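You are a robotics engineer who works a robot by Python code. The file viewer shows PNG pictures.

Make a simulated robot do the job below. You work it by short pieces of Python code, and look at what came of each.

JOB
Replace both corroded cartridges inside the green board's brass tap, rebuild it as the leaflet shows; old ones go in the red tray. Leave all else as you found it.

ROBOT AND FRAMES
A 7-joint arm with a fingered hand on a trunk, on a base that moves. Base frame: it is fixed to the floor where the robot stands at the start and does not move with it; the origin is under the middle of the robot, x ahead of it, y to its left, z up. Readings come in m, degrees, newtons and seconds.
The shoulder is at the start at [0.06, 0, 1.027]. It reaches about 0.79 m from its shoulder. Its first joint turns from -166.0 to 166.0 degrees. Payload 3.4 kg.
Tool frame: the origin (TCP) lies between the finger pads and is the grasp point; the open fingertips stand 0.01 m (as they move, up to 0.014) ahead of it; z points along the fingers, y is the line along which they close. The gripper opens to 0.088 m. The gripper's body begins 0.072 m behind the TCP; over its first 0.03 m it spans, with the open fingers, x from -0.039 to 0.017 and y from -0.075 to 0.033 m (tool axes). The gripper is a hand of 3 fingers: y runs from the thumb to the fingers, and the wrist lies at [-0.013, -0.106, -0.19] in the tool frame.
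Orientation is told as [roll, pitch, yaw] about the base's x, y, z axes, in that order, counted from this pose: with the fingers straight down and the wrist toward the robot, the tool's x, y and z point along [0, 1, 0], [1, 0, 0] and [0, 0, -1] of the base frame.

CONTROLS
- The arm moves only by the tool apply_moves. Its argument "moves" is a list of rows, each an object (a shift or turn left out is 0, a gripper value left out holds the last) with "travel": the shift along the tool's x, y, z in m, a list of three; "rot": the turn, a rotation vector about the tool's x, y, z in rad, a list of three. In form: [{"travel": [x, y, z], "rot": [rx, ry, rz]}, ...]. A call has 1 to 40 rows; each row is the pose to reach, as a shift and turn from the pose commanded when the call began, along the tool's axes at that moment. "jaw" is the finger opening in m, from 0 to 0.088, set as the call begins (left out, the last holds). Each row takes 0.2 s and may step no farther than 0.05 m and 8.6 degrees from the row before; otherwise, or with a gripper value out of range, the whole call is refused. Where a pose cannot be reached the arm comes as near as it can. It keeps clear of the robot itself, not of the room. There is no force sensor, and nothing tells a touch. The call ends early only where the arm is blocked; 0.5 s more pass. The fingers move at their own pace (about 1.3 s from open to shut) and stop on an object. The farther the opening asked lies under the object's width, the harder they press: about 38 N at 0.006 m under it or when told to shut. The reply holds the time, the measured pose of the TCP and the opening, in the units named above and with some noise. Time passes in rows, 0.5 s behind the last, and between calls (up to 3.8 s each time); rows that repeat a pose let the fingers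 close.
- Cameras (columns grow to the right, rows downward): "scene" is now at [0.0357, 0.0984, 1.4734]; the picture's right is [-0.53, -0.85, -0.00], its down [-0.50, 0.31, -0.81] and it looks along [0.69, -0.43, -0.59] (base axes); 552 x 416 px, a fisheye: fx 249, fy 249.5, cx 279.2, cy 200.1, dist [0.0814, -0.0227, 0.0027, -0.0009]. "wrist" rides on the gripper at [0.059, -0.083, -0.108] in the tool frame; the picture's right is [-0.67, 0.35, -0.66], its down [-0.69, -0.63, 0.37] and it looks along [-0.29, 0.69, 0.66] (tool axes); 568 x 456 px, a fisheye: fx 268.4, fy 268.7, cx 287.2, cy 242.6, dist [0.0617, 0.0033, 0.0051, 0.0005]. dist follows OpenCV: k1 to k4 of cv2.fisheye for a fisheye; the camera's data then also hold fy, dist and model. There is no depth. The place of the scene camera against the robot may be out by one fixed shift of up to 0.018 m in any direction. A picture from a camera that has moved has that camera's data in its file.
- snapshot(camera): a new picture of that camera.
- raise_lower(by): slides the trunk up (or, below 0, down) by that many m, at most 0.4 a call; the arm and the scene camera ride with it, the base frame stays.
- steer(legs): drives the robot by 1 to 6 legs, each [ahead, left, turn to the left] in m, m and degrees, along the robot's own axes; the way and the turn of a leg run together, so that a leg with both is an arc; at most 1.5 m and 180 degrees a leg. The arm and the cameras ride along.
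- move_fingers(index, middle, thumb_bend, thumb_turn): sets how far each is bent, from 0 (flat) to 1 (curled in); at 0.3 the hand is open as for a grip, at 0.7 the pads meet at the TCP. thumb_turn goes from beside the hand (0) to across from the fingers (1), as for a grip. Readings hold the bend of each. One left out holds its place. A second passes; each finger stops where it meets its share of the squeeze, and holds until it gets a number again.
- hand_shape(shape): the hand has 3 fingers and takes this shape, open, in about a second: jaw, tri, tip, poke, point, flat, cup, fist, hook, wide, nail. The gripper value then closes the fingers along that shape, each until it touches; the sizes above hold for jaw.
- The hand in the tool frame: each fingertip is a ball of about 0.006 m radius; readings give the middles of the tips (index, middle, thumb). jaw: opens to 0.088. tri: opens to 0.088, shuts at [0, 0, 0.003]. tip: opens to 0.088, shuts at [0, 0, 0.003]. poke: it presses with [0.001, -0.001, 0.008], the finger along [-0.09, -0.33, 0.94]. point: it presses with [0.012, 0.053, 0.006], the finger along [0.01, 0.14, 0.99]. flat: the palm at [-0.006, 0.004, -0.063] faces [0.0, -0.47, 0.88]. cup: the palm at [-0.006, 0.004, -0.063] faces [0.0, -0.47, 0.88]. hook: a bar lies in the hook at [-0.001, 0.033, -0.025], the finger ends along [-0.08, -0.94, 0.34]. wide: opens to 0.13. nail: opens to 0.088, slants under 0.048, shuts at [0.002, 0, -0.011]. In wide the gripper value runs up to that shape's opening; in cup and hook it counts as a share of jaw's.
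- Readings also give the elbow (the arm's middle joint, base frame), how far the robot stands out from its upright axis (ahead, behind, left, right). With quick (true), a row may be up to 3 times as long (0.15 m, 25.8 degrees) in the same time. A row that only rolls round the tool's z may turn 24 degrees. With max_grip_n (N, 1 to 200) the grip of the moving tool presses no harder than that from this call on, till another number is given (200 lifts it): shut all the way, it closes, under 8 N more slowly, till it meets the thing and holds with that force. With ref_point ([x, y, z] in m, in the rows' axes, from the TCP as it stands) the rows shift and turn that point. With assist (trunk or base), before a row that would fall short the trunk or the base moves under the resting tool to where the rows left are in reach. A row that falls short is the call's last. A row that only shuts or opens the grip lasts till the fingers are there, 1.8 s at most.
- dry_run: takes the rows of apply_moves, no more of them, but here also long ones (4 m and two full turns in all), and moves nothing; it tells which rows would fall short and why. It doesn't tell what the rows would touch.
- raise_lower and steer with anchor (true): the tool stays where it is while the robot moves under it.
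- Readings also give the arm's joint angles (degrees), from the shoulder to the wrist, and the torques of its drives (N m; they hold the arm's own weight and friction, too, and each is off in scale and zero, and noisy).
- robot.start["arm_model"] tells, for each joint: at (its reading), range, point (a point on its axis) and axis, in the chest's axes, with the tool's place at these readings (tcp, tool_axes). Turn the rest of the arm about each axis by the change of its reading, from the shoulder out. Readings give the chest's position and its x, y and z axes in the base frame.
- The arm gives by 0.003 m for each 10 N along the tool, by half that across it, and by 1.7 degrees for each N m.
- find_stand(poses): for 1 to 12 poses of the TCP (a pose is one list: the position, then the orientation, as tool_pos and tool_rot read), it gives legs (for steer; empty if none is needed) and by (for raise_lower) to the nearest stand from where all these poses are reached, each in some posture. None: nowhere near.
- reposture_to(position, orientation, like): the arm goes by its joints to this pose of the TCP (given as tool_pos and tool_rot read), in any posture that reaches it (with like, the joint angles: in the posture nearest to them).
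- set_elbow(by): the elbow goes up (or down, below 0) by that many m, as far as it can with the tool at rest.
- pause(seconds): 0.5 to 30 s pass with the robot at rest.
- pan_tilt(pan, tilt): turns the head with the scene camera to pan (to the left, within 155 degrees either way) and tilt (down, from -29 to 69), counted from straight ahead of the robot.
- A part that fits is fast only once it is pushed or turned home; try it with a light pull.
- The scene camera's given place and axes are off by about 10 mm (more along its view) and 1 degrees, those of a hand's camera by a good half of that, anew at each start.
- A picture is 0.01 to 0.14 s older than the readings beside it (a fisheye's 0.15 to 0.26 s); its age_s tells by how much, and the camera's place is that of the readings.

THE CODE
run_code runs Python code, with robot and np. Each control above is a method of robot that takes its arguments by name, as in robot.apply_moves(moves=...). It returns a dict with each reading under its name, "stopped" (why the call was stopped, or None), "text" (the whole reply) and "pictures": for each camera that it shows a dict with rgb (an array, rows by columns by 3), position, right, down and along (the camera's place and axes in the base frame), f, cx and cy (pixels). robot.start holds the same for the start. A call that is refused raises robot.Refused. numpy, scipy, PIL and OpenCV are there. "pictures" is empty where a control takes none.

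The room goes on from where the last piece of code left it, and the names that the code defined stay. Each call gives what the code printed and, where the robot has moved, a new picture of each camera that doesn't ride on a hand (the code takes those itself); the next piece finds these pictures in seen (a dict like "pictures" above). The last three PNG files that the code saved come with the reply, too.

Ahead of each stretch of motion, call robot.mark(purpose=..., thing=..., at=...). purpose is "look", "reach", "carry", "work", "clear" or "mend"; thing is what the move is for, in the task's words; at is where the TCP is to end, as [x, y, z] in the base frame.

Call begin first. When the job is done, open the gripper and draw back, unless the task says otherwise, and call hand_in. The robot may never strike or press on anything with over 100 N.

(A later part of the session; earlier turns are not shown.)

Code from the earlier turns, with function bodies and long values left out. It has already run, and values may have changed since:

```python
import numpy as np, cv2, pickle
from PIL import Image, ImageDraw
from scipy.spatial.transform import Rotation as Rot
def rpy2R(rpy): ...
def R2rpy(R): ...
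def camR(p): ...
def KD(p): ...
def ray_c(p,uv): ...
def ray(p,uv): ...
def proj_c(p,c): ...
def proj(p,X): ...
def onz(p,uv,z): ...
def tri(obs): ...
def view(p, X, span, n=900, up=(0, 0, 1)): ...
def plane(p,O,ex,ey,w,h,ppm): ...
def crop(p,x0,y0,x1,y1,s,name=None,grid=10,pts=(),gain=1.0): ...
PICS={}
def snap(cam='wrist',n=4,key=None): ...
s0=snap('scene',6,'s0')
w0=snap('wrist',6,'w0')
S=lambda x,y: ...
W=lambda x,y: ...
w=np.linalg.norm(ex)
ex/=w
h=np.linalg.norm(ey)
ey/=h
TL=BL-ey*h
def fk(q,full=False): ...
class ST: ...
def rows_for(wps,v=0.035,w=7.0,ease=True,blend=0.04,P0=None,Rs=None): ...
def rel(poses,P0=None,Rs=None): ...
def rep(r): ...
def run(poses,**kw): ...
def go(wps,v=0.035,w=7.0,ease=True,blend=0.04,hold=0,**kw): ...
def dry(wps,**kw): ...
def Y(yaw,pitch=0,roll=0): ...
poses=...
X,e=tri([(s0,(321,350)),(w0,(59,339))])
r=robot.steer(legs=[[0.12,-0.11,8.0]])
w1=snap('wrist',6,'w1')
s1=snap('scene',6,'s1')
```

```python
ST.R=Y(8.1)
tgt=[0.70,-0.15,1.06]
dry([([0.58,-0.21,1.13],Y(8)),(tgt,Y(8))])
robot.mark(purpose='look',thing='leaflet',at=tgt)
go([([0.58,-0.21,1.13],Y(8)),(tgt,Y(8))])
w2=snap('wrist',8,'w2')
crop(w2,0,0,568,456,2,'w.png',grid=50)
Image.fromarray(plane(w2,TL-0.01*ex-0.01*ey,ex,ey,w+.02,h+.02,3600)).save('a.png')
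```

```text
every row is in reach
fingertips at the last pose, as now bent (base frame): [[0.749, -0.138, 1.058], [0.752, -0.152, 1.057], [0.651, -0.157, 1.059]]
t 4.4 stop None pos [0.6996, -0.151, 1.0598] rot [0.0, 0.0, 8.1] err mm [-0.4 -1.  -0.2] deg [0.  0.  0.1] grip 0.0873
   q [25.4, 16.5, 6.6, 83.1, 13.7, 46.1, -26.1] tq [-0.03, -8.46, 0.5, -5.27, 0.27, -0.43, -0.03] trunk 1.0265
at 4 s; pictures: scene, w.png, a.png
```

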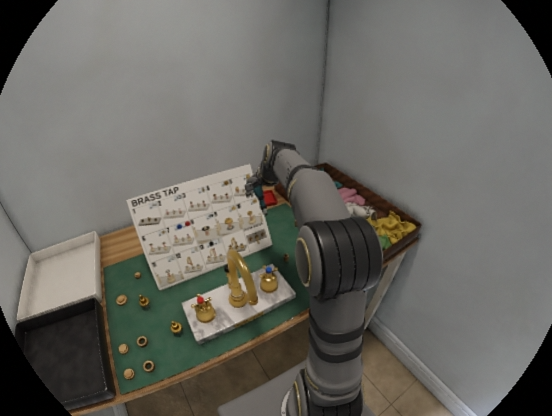

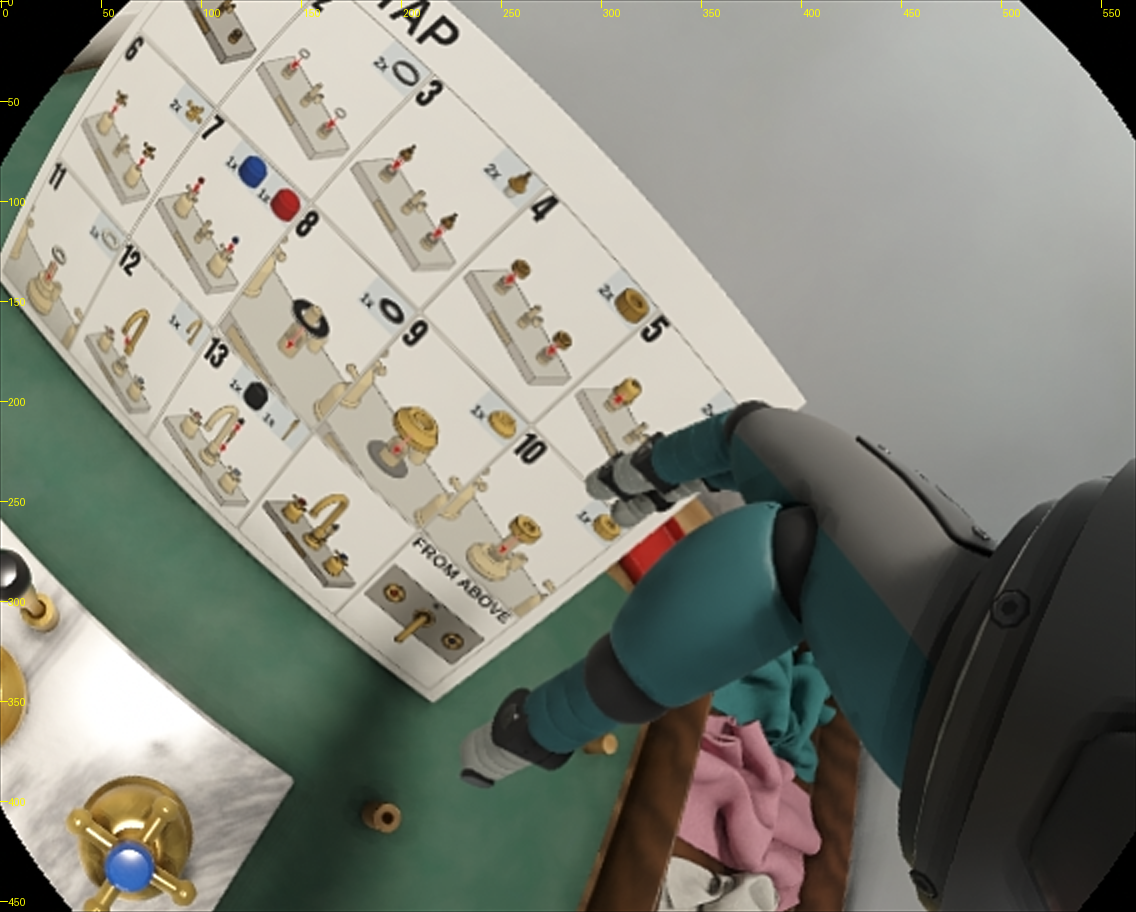

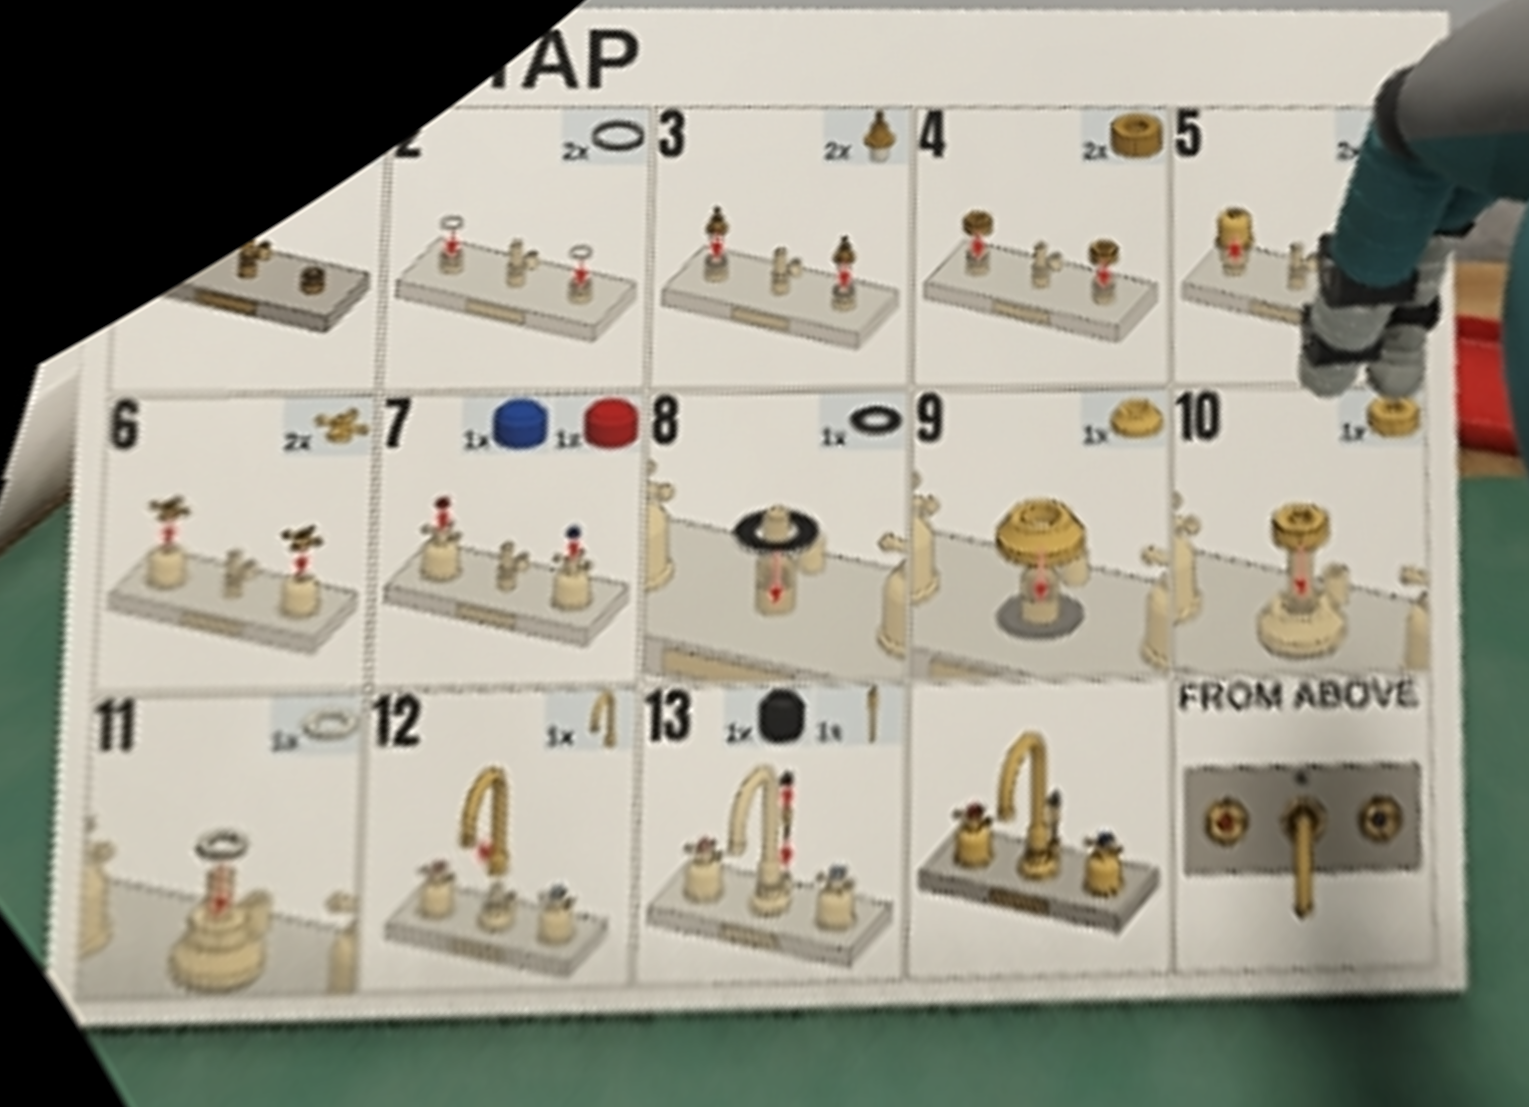

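```python
L=plane(w2,TL-0.01*ex-0.01*ey,ex,ey,w+.02,h+.02,7200)
Image.fromarray(np.vstack([L[200:780,760:2340], L[780:1360,180:1760]])).save('a.png')
Image.fromarray(L[1350:1960,1800:2880]).save('b.png')
crop(w2,10,370,230,456,7,'c.png')
```

```text
at 4 s; pictures: a.png, b.png, c.png
```

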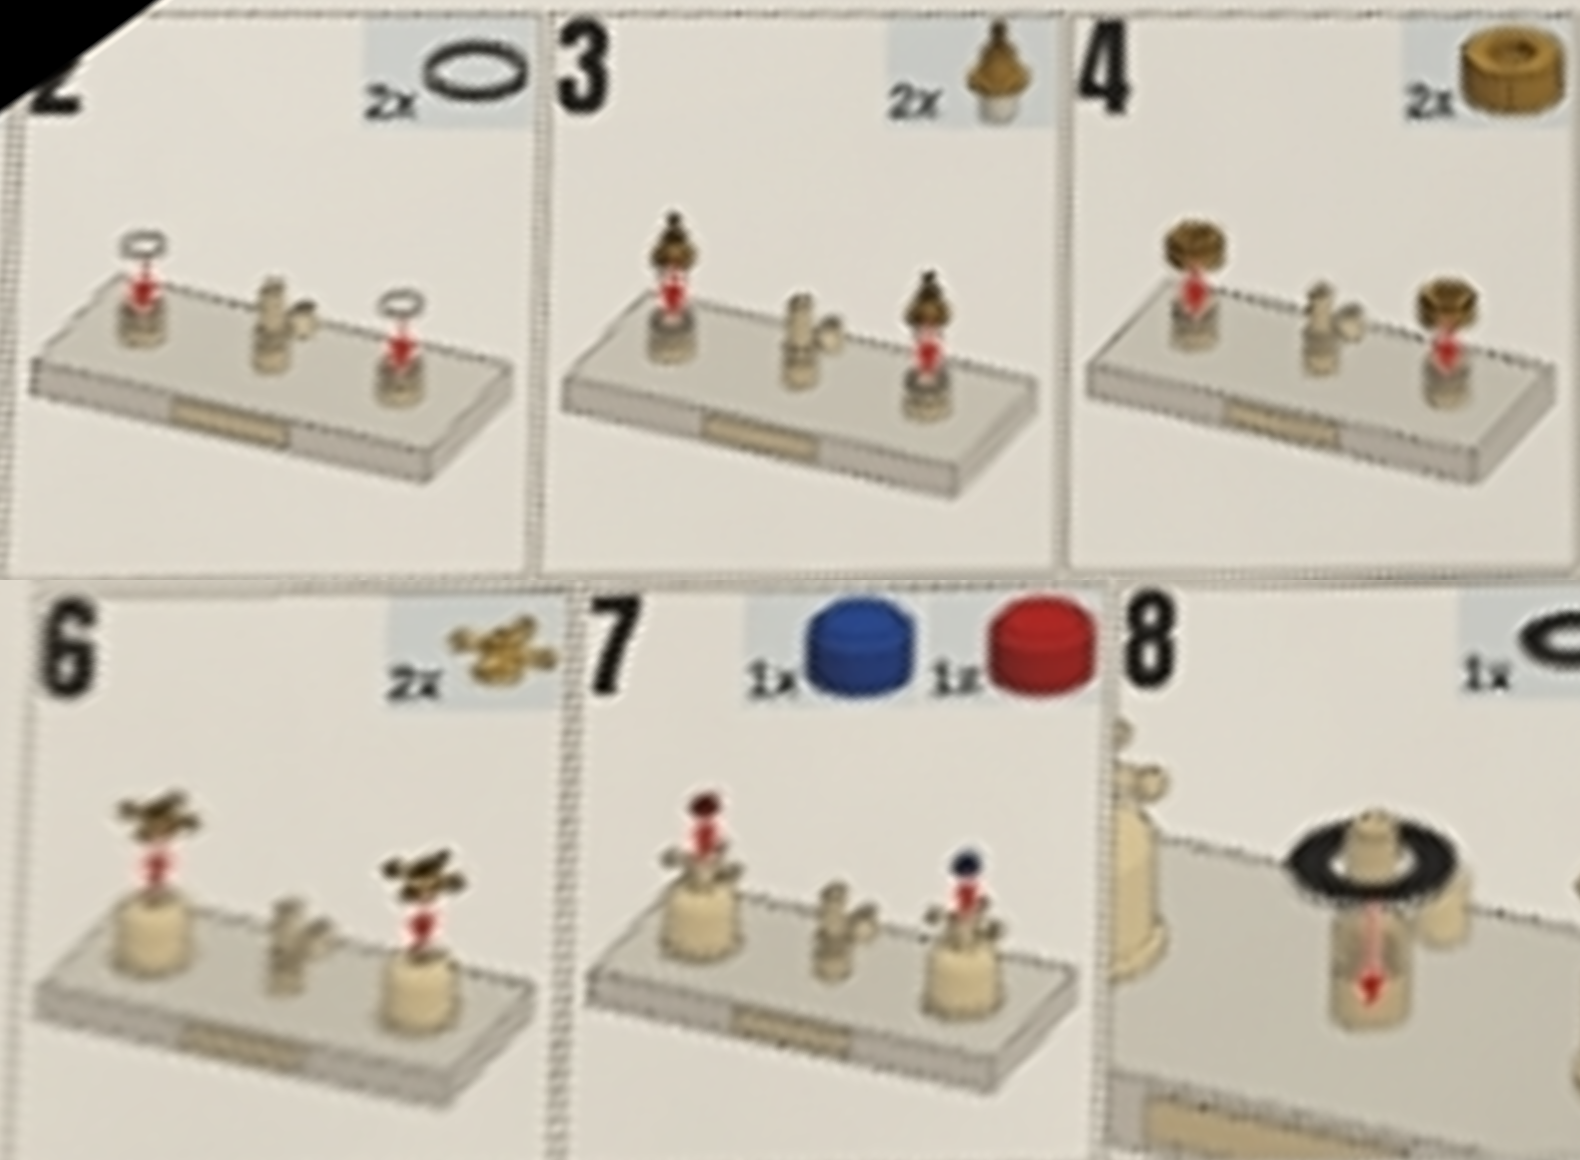

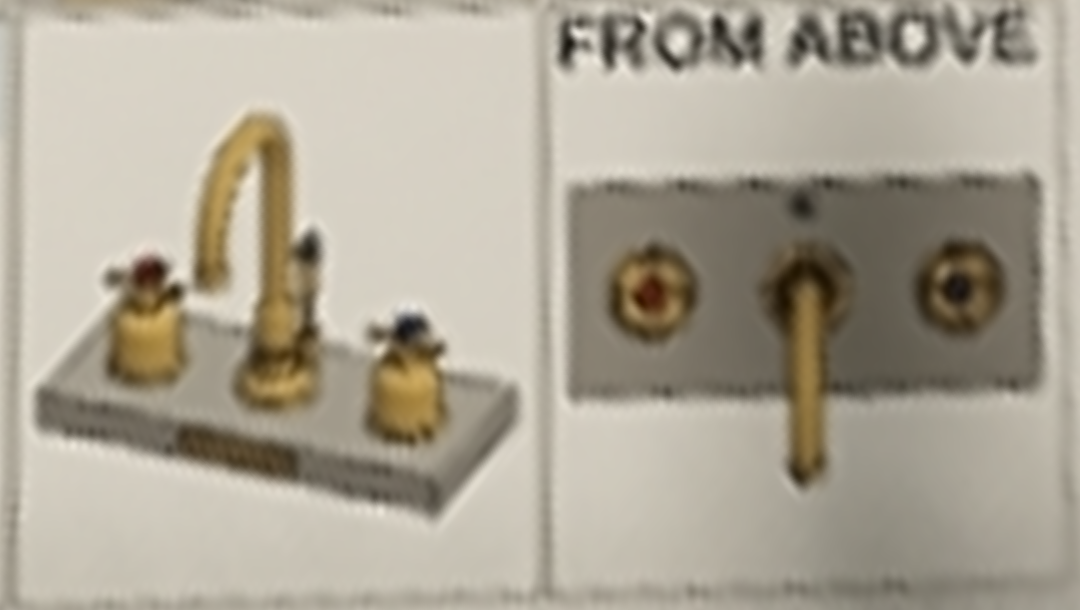

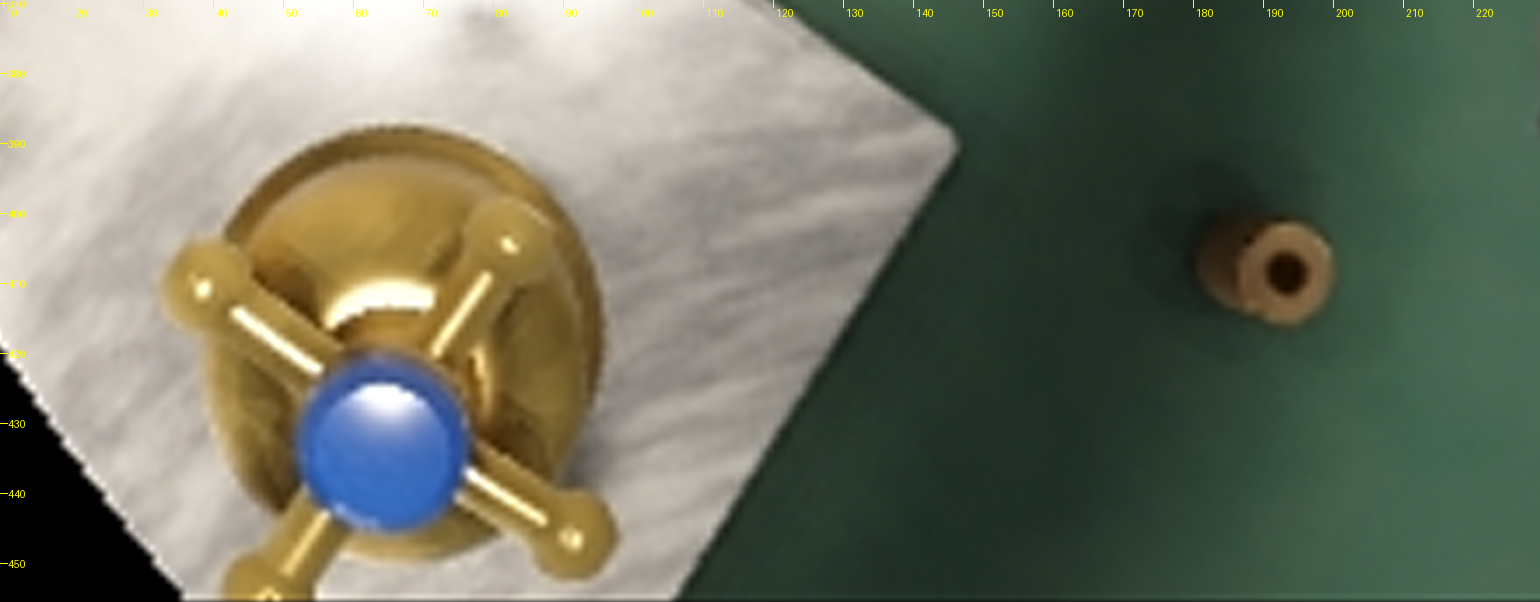

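```python
for p,P,rp in [(w0,robot.start['tool_pos'],robot.start['tool_rot']),(w1,r['tool_pos'],r['tool_rot']),(w2,ST.r['tool_pos'],ST.r['tool_rot'])]:
    R=rpy2R(rp); print(np.round(R.T@(p['position']-np.array(P))*1000,2)); print(np.round(R.T@camR(p),4).tolist())
print(np.round(ST.R.T@(w2['position']-ST.P)*1000,2), np.round(ST.R.T@camR(w2),4).tolist())
a=robot.snapshot(camera='wrist')['pictures']['wrist']['rgb'].astype(float); b=robot.snapshot(camera='wrist')['pictures']['wrist']['rgb'].astype(float)
print('noise',(a-b).std())
# plane-warp matching
def match_plane(pa,pb,O,ex,ey,w,h,ppm,patch=21,search=18,nmax=60,thr=0.85,mask=None):
    A=cv2.cvtColor(plane(pa,O,ex,ey,w,h,ppm),cv2.COLOR_RGB2GRAY); B=cv2.cvtColor(plane(pb,O,ex,ey,w,h,ppm),cv2.COLOR_RGB2GRAY)
    A=cv2.GaussianBlur(A,(0,0),1.2);B=cv2.GaussianBlur(B,(0,0),1.2)
    cs=cv2.goodFeaturesToTrack(A,nmax*3,0.02,patch*0.8,blockSize=9,mask=mask)
    out=[]; hp=patch//2
    for c in cs[:,0].astype(int):
        x,y=c
        if x-hp-search<0 or y-hp-search<0 or x+hp+search+1>A.shape[1] or y+hp+search+1>A.shape[0]: continue
        T=A[y-hp:y+hp+1,x-hp:x+hp+1]; Sx=B[y-hp-search:y+hp+search+1,x-hp-search:x+hp+search+1]
        if T.min()<5: continue
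        m=cv2.matchTemplate(Sx,T,cv2.TM_CCOEFF_NORMED); j,i=np.unravel_index(m.argmax(),m.shape)
        if m[j,i]<thr or i in(0,2*search) or j in(0,2*search): continue
        dx=.5*(m[j,i-1]-m[j,i+1])/(m[j,i-1]-2*m[j,i]+m[j,i+1]); dy=.5*(m[j-1,i]-m[j+1,i])/(m[j-1,i]-2*m[j,i]+m[j+1,i])
        Pa=np.array(O)+x/ppm*np.array(ex)+y/ppm*np.array(ey); Pb=np.array(O)+(x+i-search+dx)/ppm*np.array(ex)+(y+j-search+dy)/ppm*np.array(ey)
        out.append((proj(pa,Pa),proj(pb,Pb)))
    return out[:nmax]
m12=match_plane(w1,w2,TL,ex,ey,w,h,1200,patch=31); m01=match_plane(w0,w1,TL,ex,ey,w,h,1200,patch=31)
print(len(m12),len(m01))
for m,pa,pb in ((m12,w1,w2),(m01,w0,w1)):
    E=np.array([np.concatenate(tri([(pa,a),(pb,b)])[1]) for a,b in m]); print(np.median(E,0),np.median(abs(E-np.median(E,0)),0))
```

```text
[  59.3   -83.01 -106.55]
[[-0.6688, -0.6859, -0.2869], [0.3474, -0.6295, 0.695], [-0.6573, 0.3651, 0.6593]]
[  59.45  -84.18 -108.35]
[[-0.671, -0.685, -0.2837], [0.3498, -0.6299, 0.6935], [-0.6537, 0.3661, 0.6623]]
[  58.75  -82.75 -107.3 ]
[[-0.6694, -0.6855, -0.2865], [0.3478, -0.6299, 0.6944], [-0.6565, 0.3651, 0.6601]]
[  57.67  -83.39 -107.1 ] [[-0.6687, -0.6866, -0.2853], [0.349, -0.6287, 0.6949], [-0.6565, 0.3651, 0.6601]]
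noise 2.3309548628498598
60 60
[ 0.3   0.3  -0.6  -0.55] [0.1  0.1  0.15 0.25]
[ 0.3 -0.9 -0.4  1.1] [0.1  0.05 0.1  0.  ]
at 4 s; pictures: none, as the robot has not moved
```

```python
crop(w1,135,175,245,255,12,'a.png')
crop(w0,120,85,180,150,12,'b.png')
crop(w1,0,35,145,130,9,'c.png')
```

```text
at 4 s; pictures: a.png, b.png, c.png
```

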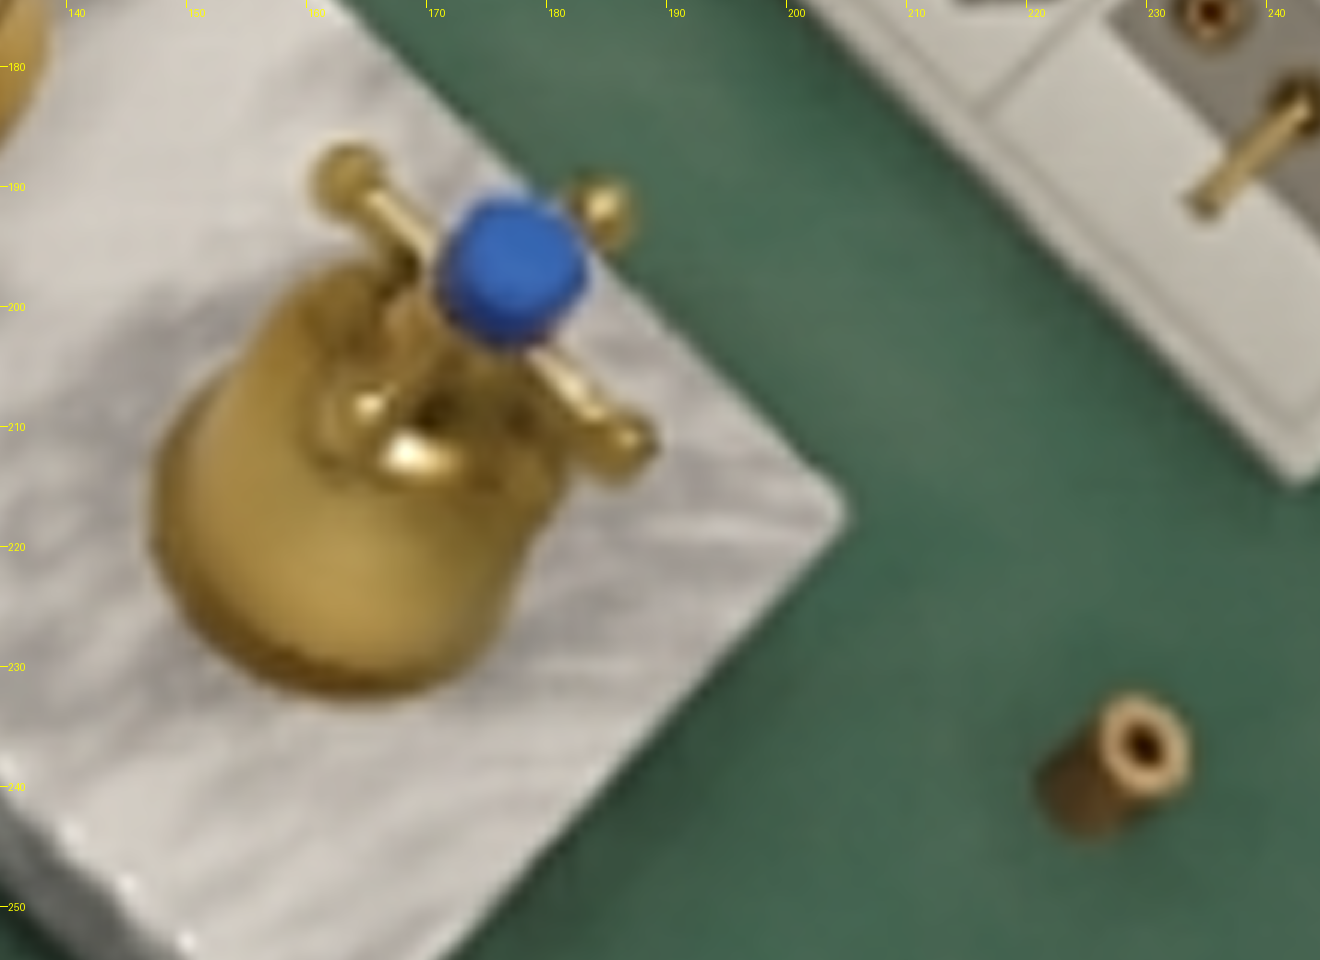

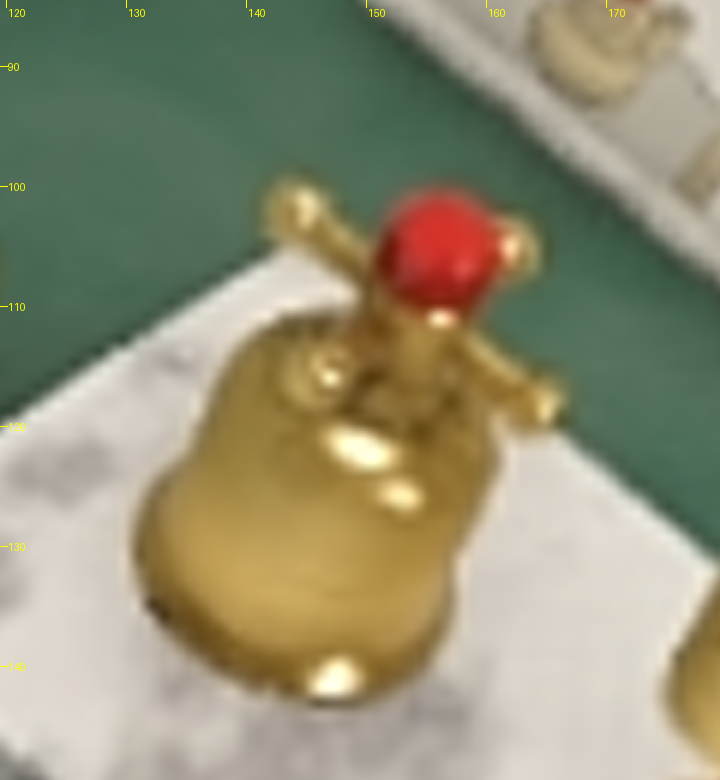

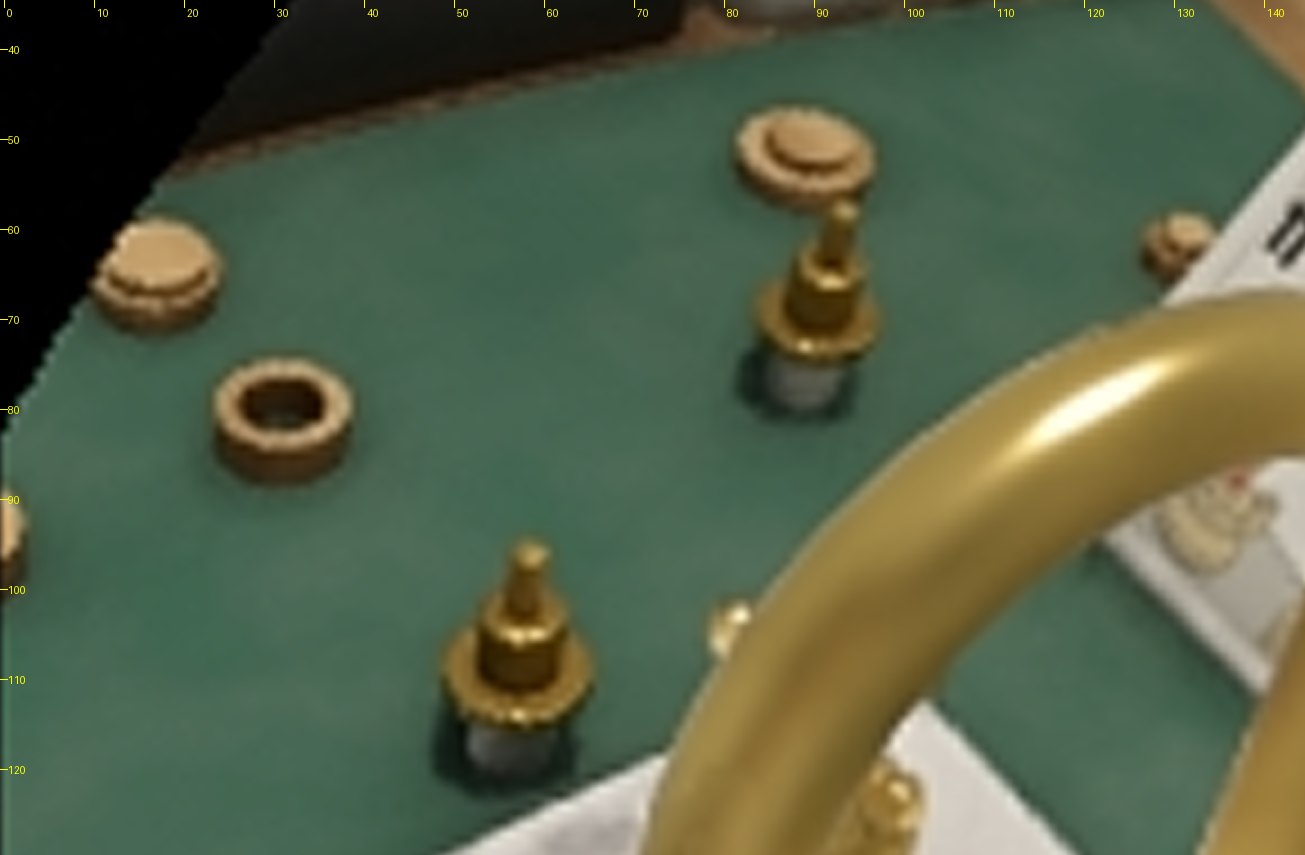

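```python
def C(x0,y0,s): return lambda x,y:(x0+(x+.5)/s-.5,y0+(y+.5)/s-.5)
A=C(135,175,12); B=C(10,370,7)
B_=[]
for n,a,b in [('left',A(349,182),B(209,287)),('back',A(598,213),B(509,243)),('right',A(615,447),B(571,533)),('front',A(348,421),B(270,598)),('captop',A(519,260),B(383,448)),('slabBR',A(851,512),B(961,147)),('peg',A(1145,746),B(1286,272))]:
    X,e=tri([(w1,a),(w2,b)]); print(n,np.round(X,4),e); B_.append(X)
print(np.mean(B_[:4],0), np.degrees(np.arctan2(*(B_[1]-B_[3])[[1,0]])), np.degrees(np.arctan2(*(B_[0]-B_[2])[[1,0]])),np.linalg.norm(B_[0]-B_[2]))
A=C(120,85,12)
for q in [(298,212),(505,247),(530,402),(320,378)]: print(np.round(onz(w0,A(*q),0.918),4))
print('pins',tri([(w1,(194,300.5)),(w0,W(507,519))]),tri([(w1,(232,332)),(w0,W(569,564))]))
```

```text
left [ 0.5569 -0.1109  0.9053] [array([0.6, 0.4]), array([-1.3, -0.6])]
back [ 0.5849 -0.1318  0.9067] [array([0.5, 0.3]), array([-1.1, -0.4])]
right [ 0.5638 -0.1599  0.9056] [array([0.5, 0.3]), array([-1.1, -0.3])]
front [ 0.5349 -0.1387  0.9046] [array([1. , 0.6]), array([-2.1, -0.8])]
captop [ 0.56   -0.1354  0.9201] [array([0.6, 0.4]), array([-1.3, -0.5])]
slabBR [ 0.6363 -0.1793  0.8434] [array([0.6, 0.2]), array([-1.1, -0.3])]
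peg [ 0.6569 -0.2385  0.838 ] [array([0.3, 0.1]), array([-0.5, -0.1])]
[ 0.56013642 -0.13532312  0.90556076] 7.772873230409145 98.06027988258269 0.049459488926214
[0.5142 0.0774 0.918 ]
[0.5412 0.0577 0.918 ]
[0.5214 0.0313 0.918 ]
[0.494  0.0496 0.918 ]
pins (array([ 0.50887453, -0.27938826,  0.83162893]), [array([0.2, 0.9]), array([-0.3, -0.7])]) (array([ 0.51931404, -0.36621228,  0.83544983]), [array([0.2, 0.6]), array([-0.3, -0.5])])
at 4 s; pictures: none, as the robot has not moved
```

```python
def shot(key,n=6,save=True):
    p=snap('wrist',n,key); p['P']=ST.P.copy(); p['R']=ST.R.copy(); p['rd']={k:v for k,v in ST.r.items() if k!='pictures'}
    if save: crop(p,0,0,568,456,2,'w.png',grid=50)
    pickle.dump(PICS,open('pics.pkl','wb'))
    return p
w2['P']=ST.P.copy(); w2['R']=ST.R.copy(); w2['rd']={k:v for k,v in ST.r.items() if k!='pictures'}
dry([([0.555,-0.14,1.03],Y(53)),([0.555,-0.137,0.87],Y(53))])
robot.mark(purpose='reach',thing='blue cap',at=[0.555,-0.137,0.92])
go([([0.555,-0.14,1.035],Y(53))],jaw=0.04)
print(ST.r['fingertips'],ST.r['bend'])
w3=shot('w3')
```

```text
every row is in reach
fingertips at the last pose, as now bent (base frame): [[0.582, -0.095, 0.868], [0.593, -0.102, 0.867], [0.526, -0.177, 0.868]]
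t 6.8 stop None pos [0.555, -0.1399, 1.0341] rot [0.0, -0.2, 53.0] err mm [ 0.   0.1 -0.9] deg [ 0.2 -0.1 -0. ] grip 0.0382
   q [40.8, 1.1, 8.5, 107.0, 39.3, 68.0, -91.1] tq [0.1, -5.31, 0.16, -5.41, 0.36, 0.13, 0.06] trunk 1.0265
[[0.0052, 0.0255, 0.0047], [-0.0086, 0.0266, 0.0027], [0.0004, -0.0265, 0.0036]] [0.52, 0.52, 0.53, 1.0]
at 7 s; pictures: scene, w.png
```

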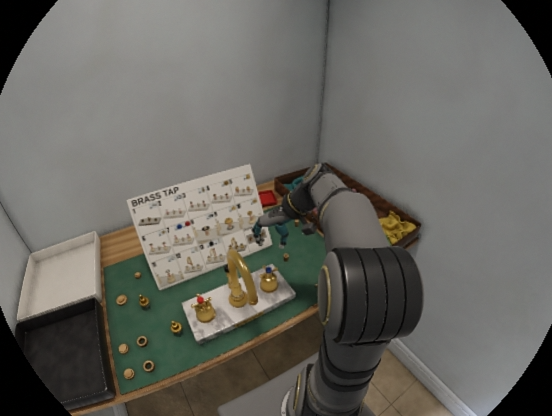

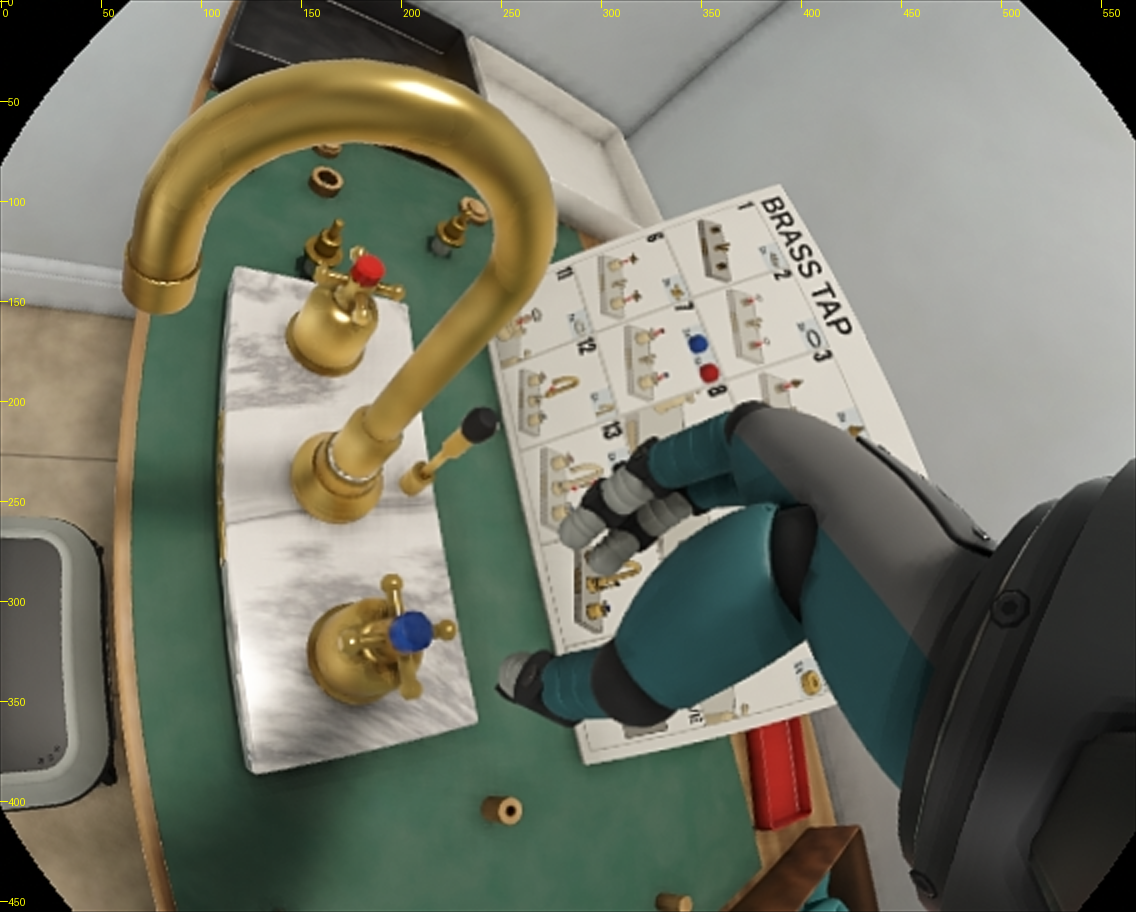

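```python
lib3=r'''
from scipy.optimize import least_squares
CN_t=np.array([0.059,-0.083,-0.1075]); 
_M=np.array([[-0.6693,-0.6856,-0.2863],[0.3482,-0.6296,0.6946],[-0.6563,0.3653,0.6601]]); _u,_s,_v=np.linalg.svd(_M); CN_R=_u@_v
class CAL: x=np.zeros(6)
def toolpose(p):
    # tool pose behind the camera data of a picture
    R=camR(p)@CN_R.T; return np.array(p['position'])-R@CN_t,R
def cal(p,x=None,d=None,pose=None):
    x=CAL.x if x is None else x
    P,R=pose if pose is not None else p.get('pose',toolpose(p))
    if d is not None: P=P+d[:3]; R=Rot.from_rotvec(d[3:]).as_matrix()@R
    q=dict(p); Rc=R@Rot.from_rotvec(x[3:6]).as_matrix()@CN_R
    q['position']=P+R@(CN_t+x[:3]); q['right'],q['down'],q['along']=Rc.T; q['tP']=P; q['tR']=R
    return q
def rays_c(p,uv):
    K,D=KD(p); uv=np.asarray(uv,float); x=(uv[...,0]-K[0,2])/K[0,0]; y=(uv[...,1]-K[1,2])/K[1,1]
    rd=np.hypot(x,y); t=rd.copy()
    for _ in range(8):
        f=t*(1+D[0]*t**2+D[1]*t**4+D[2]*t**6+D[3]*t**8)-rd
        df=1+3*D[0]*t**2+5*D[1]*t**4+7*D[2]*t**6+9*D[3]*t**8
        t=t-f/df
    s=np.sin(t)/np.maximum(rd,1e-12)
    return np.stack([x*s,y*s,np.cos(t)],-1)
def planeres(qa,qb,ua,ub,n,dd):
    d=rays_c(qa,ua)@camR(qa).T; o=qa['position']; X=o+d*((dd-o@n)/(d@n))[:,None]
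    return proj(qb,X)-ub
'''
open('lib3.py','w').write(lib3); exec(lib3)
for k in ('w2','w3'):
    p=PICS[k]; P,R=toolpose(p); print(k,np.round((P-p['P'])*1000,2),np.round((P-p['rd']['tool_pos'])*1000,2),np.round(np.degrees(Rot.from_matrix(R@p['R'].T).as_rotvec()),2),np.round(np.degrees(Rot.from_matrix(R@rpy2R(p['rd']['tool_rot']).T).as_rotvec()),2))
# refit leaflet plane from w1,w2
X=np.array([tri([(w1,a),(w2,b)])[0] for a,b in m12]); c=np.median(X,0); X=X[np.argsort(abs((X-c)@np.cross(ex,ey)))[:50]]; c=X.mean(0); n=np.linalg.svd(X-c)[2][2]; n*=-np.sign(n[0]); print(c,n,((X-c)@n).std())
ex2=np.cross([0,0,1],n); ex2/=np.linalg.norm(ex2); ex2*=-np.sign(ex2[1]); ey2=np.cross(n,ex2); ey2*=-np.sign(ey2[2]); TL2=TL-((TL-c)@n)*n
m23=match_plane(w2,w3,TL2,ex2,ey2,w,h,1500,patch=35,search=25,nmax=100,thr=.8); m13=match_plane(w1,w3,TL2,ex2,ey2,w,h,1200,patch=31,search=25,nmax=100,thr=.8)
m12=match_plane(w1,w2,TL2,ex2,ey2,w,h,1200,patch=31,nmax=100)
print(len(m12),len(m13),len(m23))
eu=np.array([np.cos(np.radians(8)),np.sin(np.radians(8)),0]); ev=np.array([-eu[1],eu[0],0])
O=np.array([0.60,0.16,0.845])
Image.fromarray(np.vstack([plane(p,O+0.02*eu,-ev,-eu,0.38,0.19,2500) for p in (w1,w2,w3)])).save('a.png')
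crop(w3,140,275,275,420,8,'b.png')
```

```text
w2 [-0.13 -1.27 -0.39] [ 0.27 -0.27 -0.19] [-0.01  0.    0.08] [-0.01  0.   -0.02]
w3 [ 0.75 -0.26 -0.81] [ 0.75 -0.36  0.09] [ 0.13 -0.13  0.13] [-0.03 -0.01  0.13]
[ 0.77645234 -0.02486701  0.93220795] [-0.87191925 -0.09363471  0.48061353] 0.0015758057267380428
69 28 39
at 7 s; pictures: a.png, b.png
```

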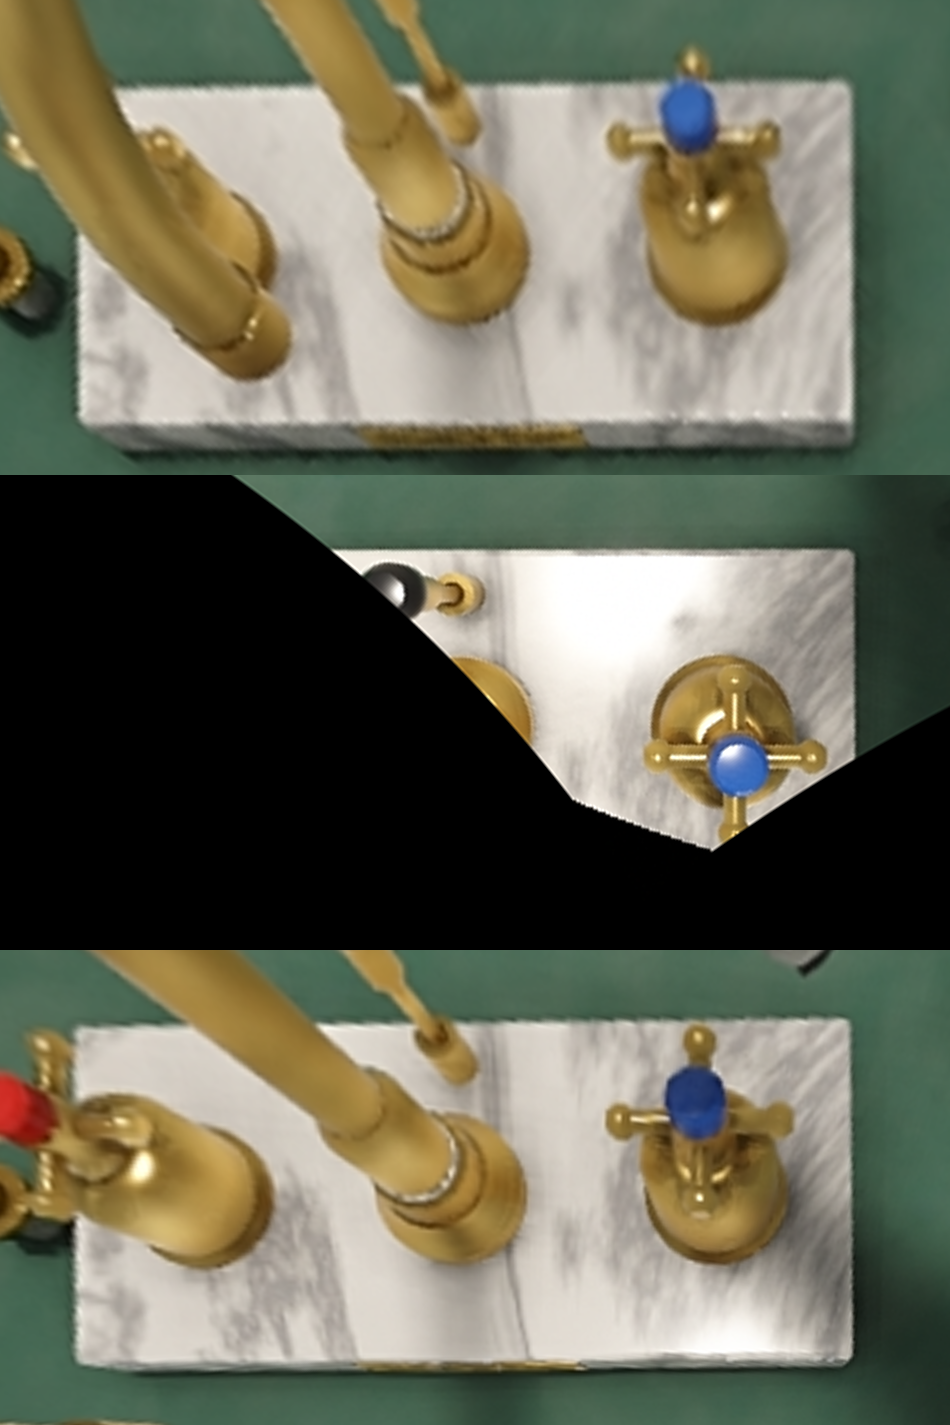

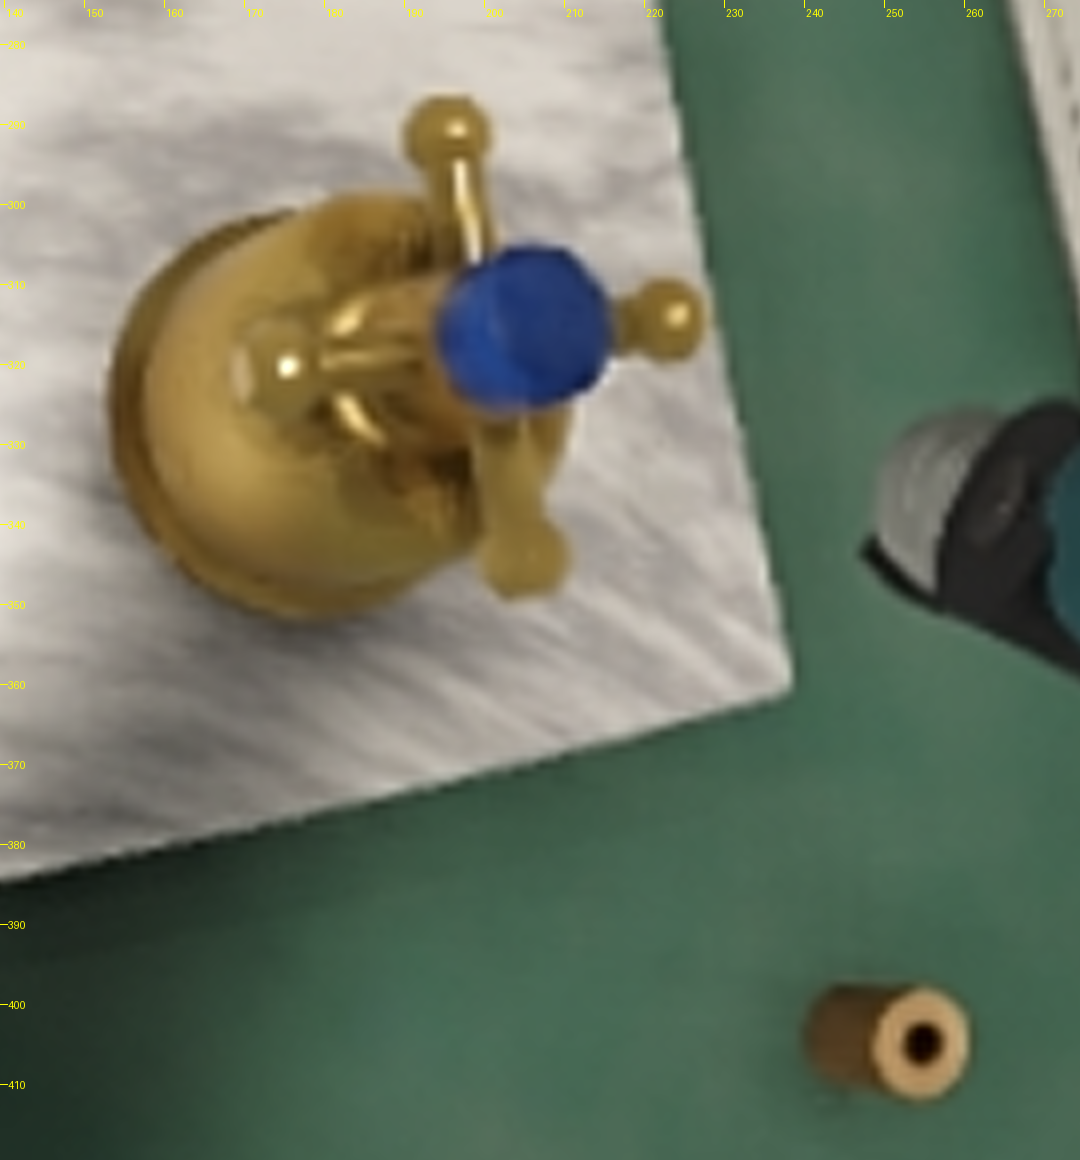

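```python
A=C(135,175,12); B=C(10,370,7); D=C(140,275,8)
PT={'b_left':{'w1':A(349,182),'w2':B(209,287),'w3':D(447,137)},
'b_back':{'w1':A(598,213),'w2':B(509,243),'w3':D(665,320)},
'b_right':{'w1':A(615,447),'w2':B(571,533),'w3':D(525,555)},
'slabBR':{'w1':A(857,512),'w2':B(965,147),'w3':D(796,690)},
'peg':{'w1':A(1145,746),'w2':B(1286,272),'w3':D(923,1042)}}
MT=[('w1','w2','L',m12),('w1','w3','L',m13),('w2','w3','L',m23)]
Os=np.array([0.60,0.16,0.845])+0.02*eu
msk=np.zeros((int(.19*1500),int(.38*1500)),np.uint8); msk[195:240,60:500]=255; msk[60:200,460:505]=255
ms=match_plane(w1,w3,Os,-ev,-eu,0.38,0.19,1500,patch=27,search=12,nmax=30,thr=.85,mask=msk); print(len(ms)); MT.append(('w1','w3','S',ms))
class BA: pass
def ba(keys,verbose=True,sp=0.0004,sr=0.08,extra=None):
    names=[n for n in PT if sum(k in keys for k in PT[n])>=2]
    X0=[tri([(cal(PICS[k]),uv) for k,uv in PT[n].items() if k in keys])[0] for n in names]
    x0=np.concatenate([CAL.x,[n_[0]/n_[2],n_[1]/n_[2],c@n_/n_[2]],[0.845],np.zeros(6*len(keys)),np.ravel(X0)])
    mt=[(a,b,pl,np.array([m[0] for m in M]),np.array([m[1] for m in M])) for a,b,pl,M in MT if a in keys and b in keys and len(M)]
    def f(x,split=False):
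        Q={k:cal(PICS[k],x[:6],x[10+6*i:16+6*i]) for i,k in enumerate(keys)}
        out={}
        for a,b,pl,ua,ub in mt:
            nn,dd=(np.array([x[6],x[7],1]),x[8]) if pl=='L' else (np.array([0,0,1.]),x[9])
            out[a+b+pl]=planeres(Q[a],Q[b],ua,ub,nn,dd).ravel()/0.35
        X=x[10+6*len(keys):].reshape(-1,3)
        for n,Xi in zip(names,X): out[n]=np.concatenate([(proj(Q[k],Xi)-uv)/0.3 for k,uv in PT[n].items() if k in keys])
        if extra: out['extra']=extra(x[:6],Q)
        d=x[10:10+6*len(keys)].reshape(-1,6)
        sc=np.array([5. if k=='w1' else 1. for k in keys])[:,None]
        out['pose']=np.concatenate([(d[:,:3]/sp/sc).ravel(),(d[:,3:]/np.radians(sr)/sc).ravel()])
        out['prior']=np.concatenate([x[:3]/0.005,x[3:6]/np.radians(0.6)])
        return out if split else np.concatenate(list(out.values()))
    s=least_squares(f,x0,loss='soft_l1',x_scale=1e-3)
    x=s.x; cov=np.linalg.pinv(s.jac.T@s.jac); sd=np.sqrt(np.diag(cov))
    CAL.x=x[:6].copy(); BA.d={k:x[10+6*i:16+6*i] for i,k in enumerate(keys)}; BA.X=dict(zip(names,x[10+6*len(keys):].reshape(-1,3))); BA.slab=x[9]; BA.leaf=(np.array([x[6],x[7],1]),x[8])
    if verbose:
        print('t mm',np.round(x[:3]*1e3,2),'+-',np.round(sd[:3]*1e3,2),'r deg',np.round(np.degrees(x[3:6]),2),'+-',np.round(np.degrees(sd[3:6]),2),'slab',round(x[9],4))
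        print({k:round(float(np.sqrt(np.mean(v**2))),2) for k,v in f(x,True).items()})
        for k in keys: print(k,np.round(BA.d[k][:3]*1e3,2),np.round(np.degrees(BA.d[k][3:]),2))
        for n in names: print(n,np.round(BA.X[n],4))
n_=n.copy()
ba(['w1','w2','w3'])
# fingertips
for k,ft in (('w2',w2['rd']['fingertips']),('w3',w3['rd']['fingertips'])):
    q=cal(PICS[k]); q0=cal(PICS[k],np.zeros(6))
    pts=[]
    for t in ft:
        for qq,col in ((q,(255,0,255)),(q0,(0,255,0))):
            X=qq['tP']+qq['tR']@np.array(t); a=X-qq['position']; a/=np.linalg.norm(a); e1=np.cross(a,[0,0,1]); e1/=np.linalg.norm(e1); e2=np.cross(a,e1)
            pts+=[(*proj(qq,X+0.006*(np.cos(th)*e1+np.sin(th)*e2)),col) for th in np.linspace(0,6.28,24)]
    crop(PICS[k],215,210,355,410,6,k+'.png',pts=pts,gain=1.3)
```

```text
11
t mm [ 2.38  1.05 -0.02] +- [1.95 1.61 5.  ] r deg [0.16 0.4  0.43] +- [0.16 0.17 0.38] slab 0.8425
{'w1w2L': 0.3, 'w1w3L': 0.35, 'w2w3L': 0.24, 'w1w3S': 1.91, 'b_left': 0.28, 'b_back': 0.44, 'b_right': 0.58, 'slabBR': 0.35, 'peg': 0.39, 'pose': 0.73, 'prior': 0.47}
w1 [ 1.89 -0.32  1.5 ] [-0.05  0.23  0.1 ]
w2 [-0.03  0.01  0.27] [-0.01  0.01  0.1 ]
w3 [-0.02 -0.   -0.36] [ 0.02 -0.   -0.17]
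b_left [ 0.557  -0.1074  0.9066]
b_back [ 0.5847 -0.1285  0.907 ]
b_right [ 0.5637 -0.1563  0.9068]
slabBR [ 0.6361 -0.1763  0.8439]
peg [ 0.6559 -0.2352  0.8371]
at 7 s; pictures: w2.png, w3.png
```

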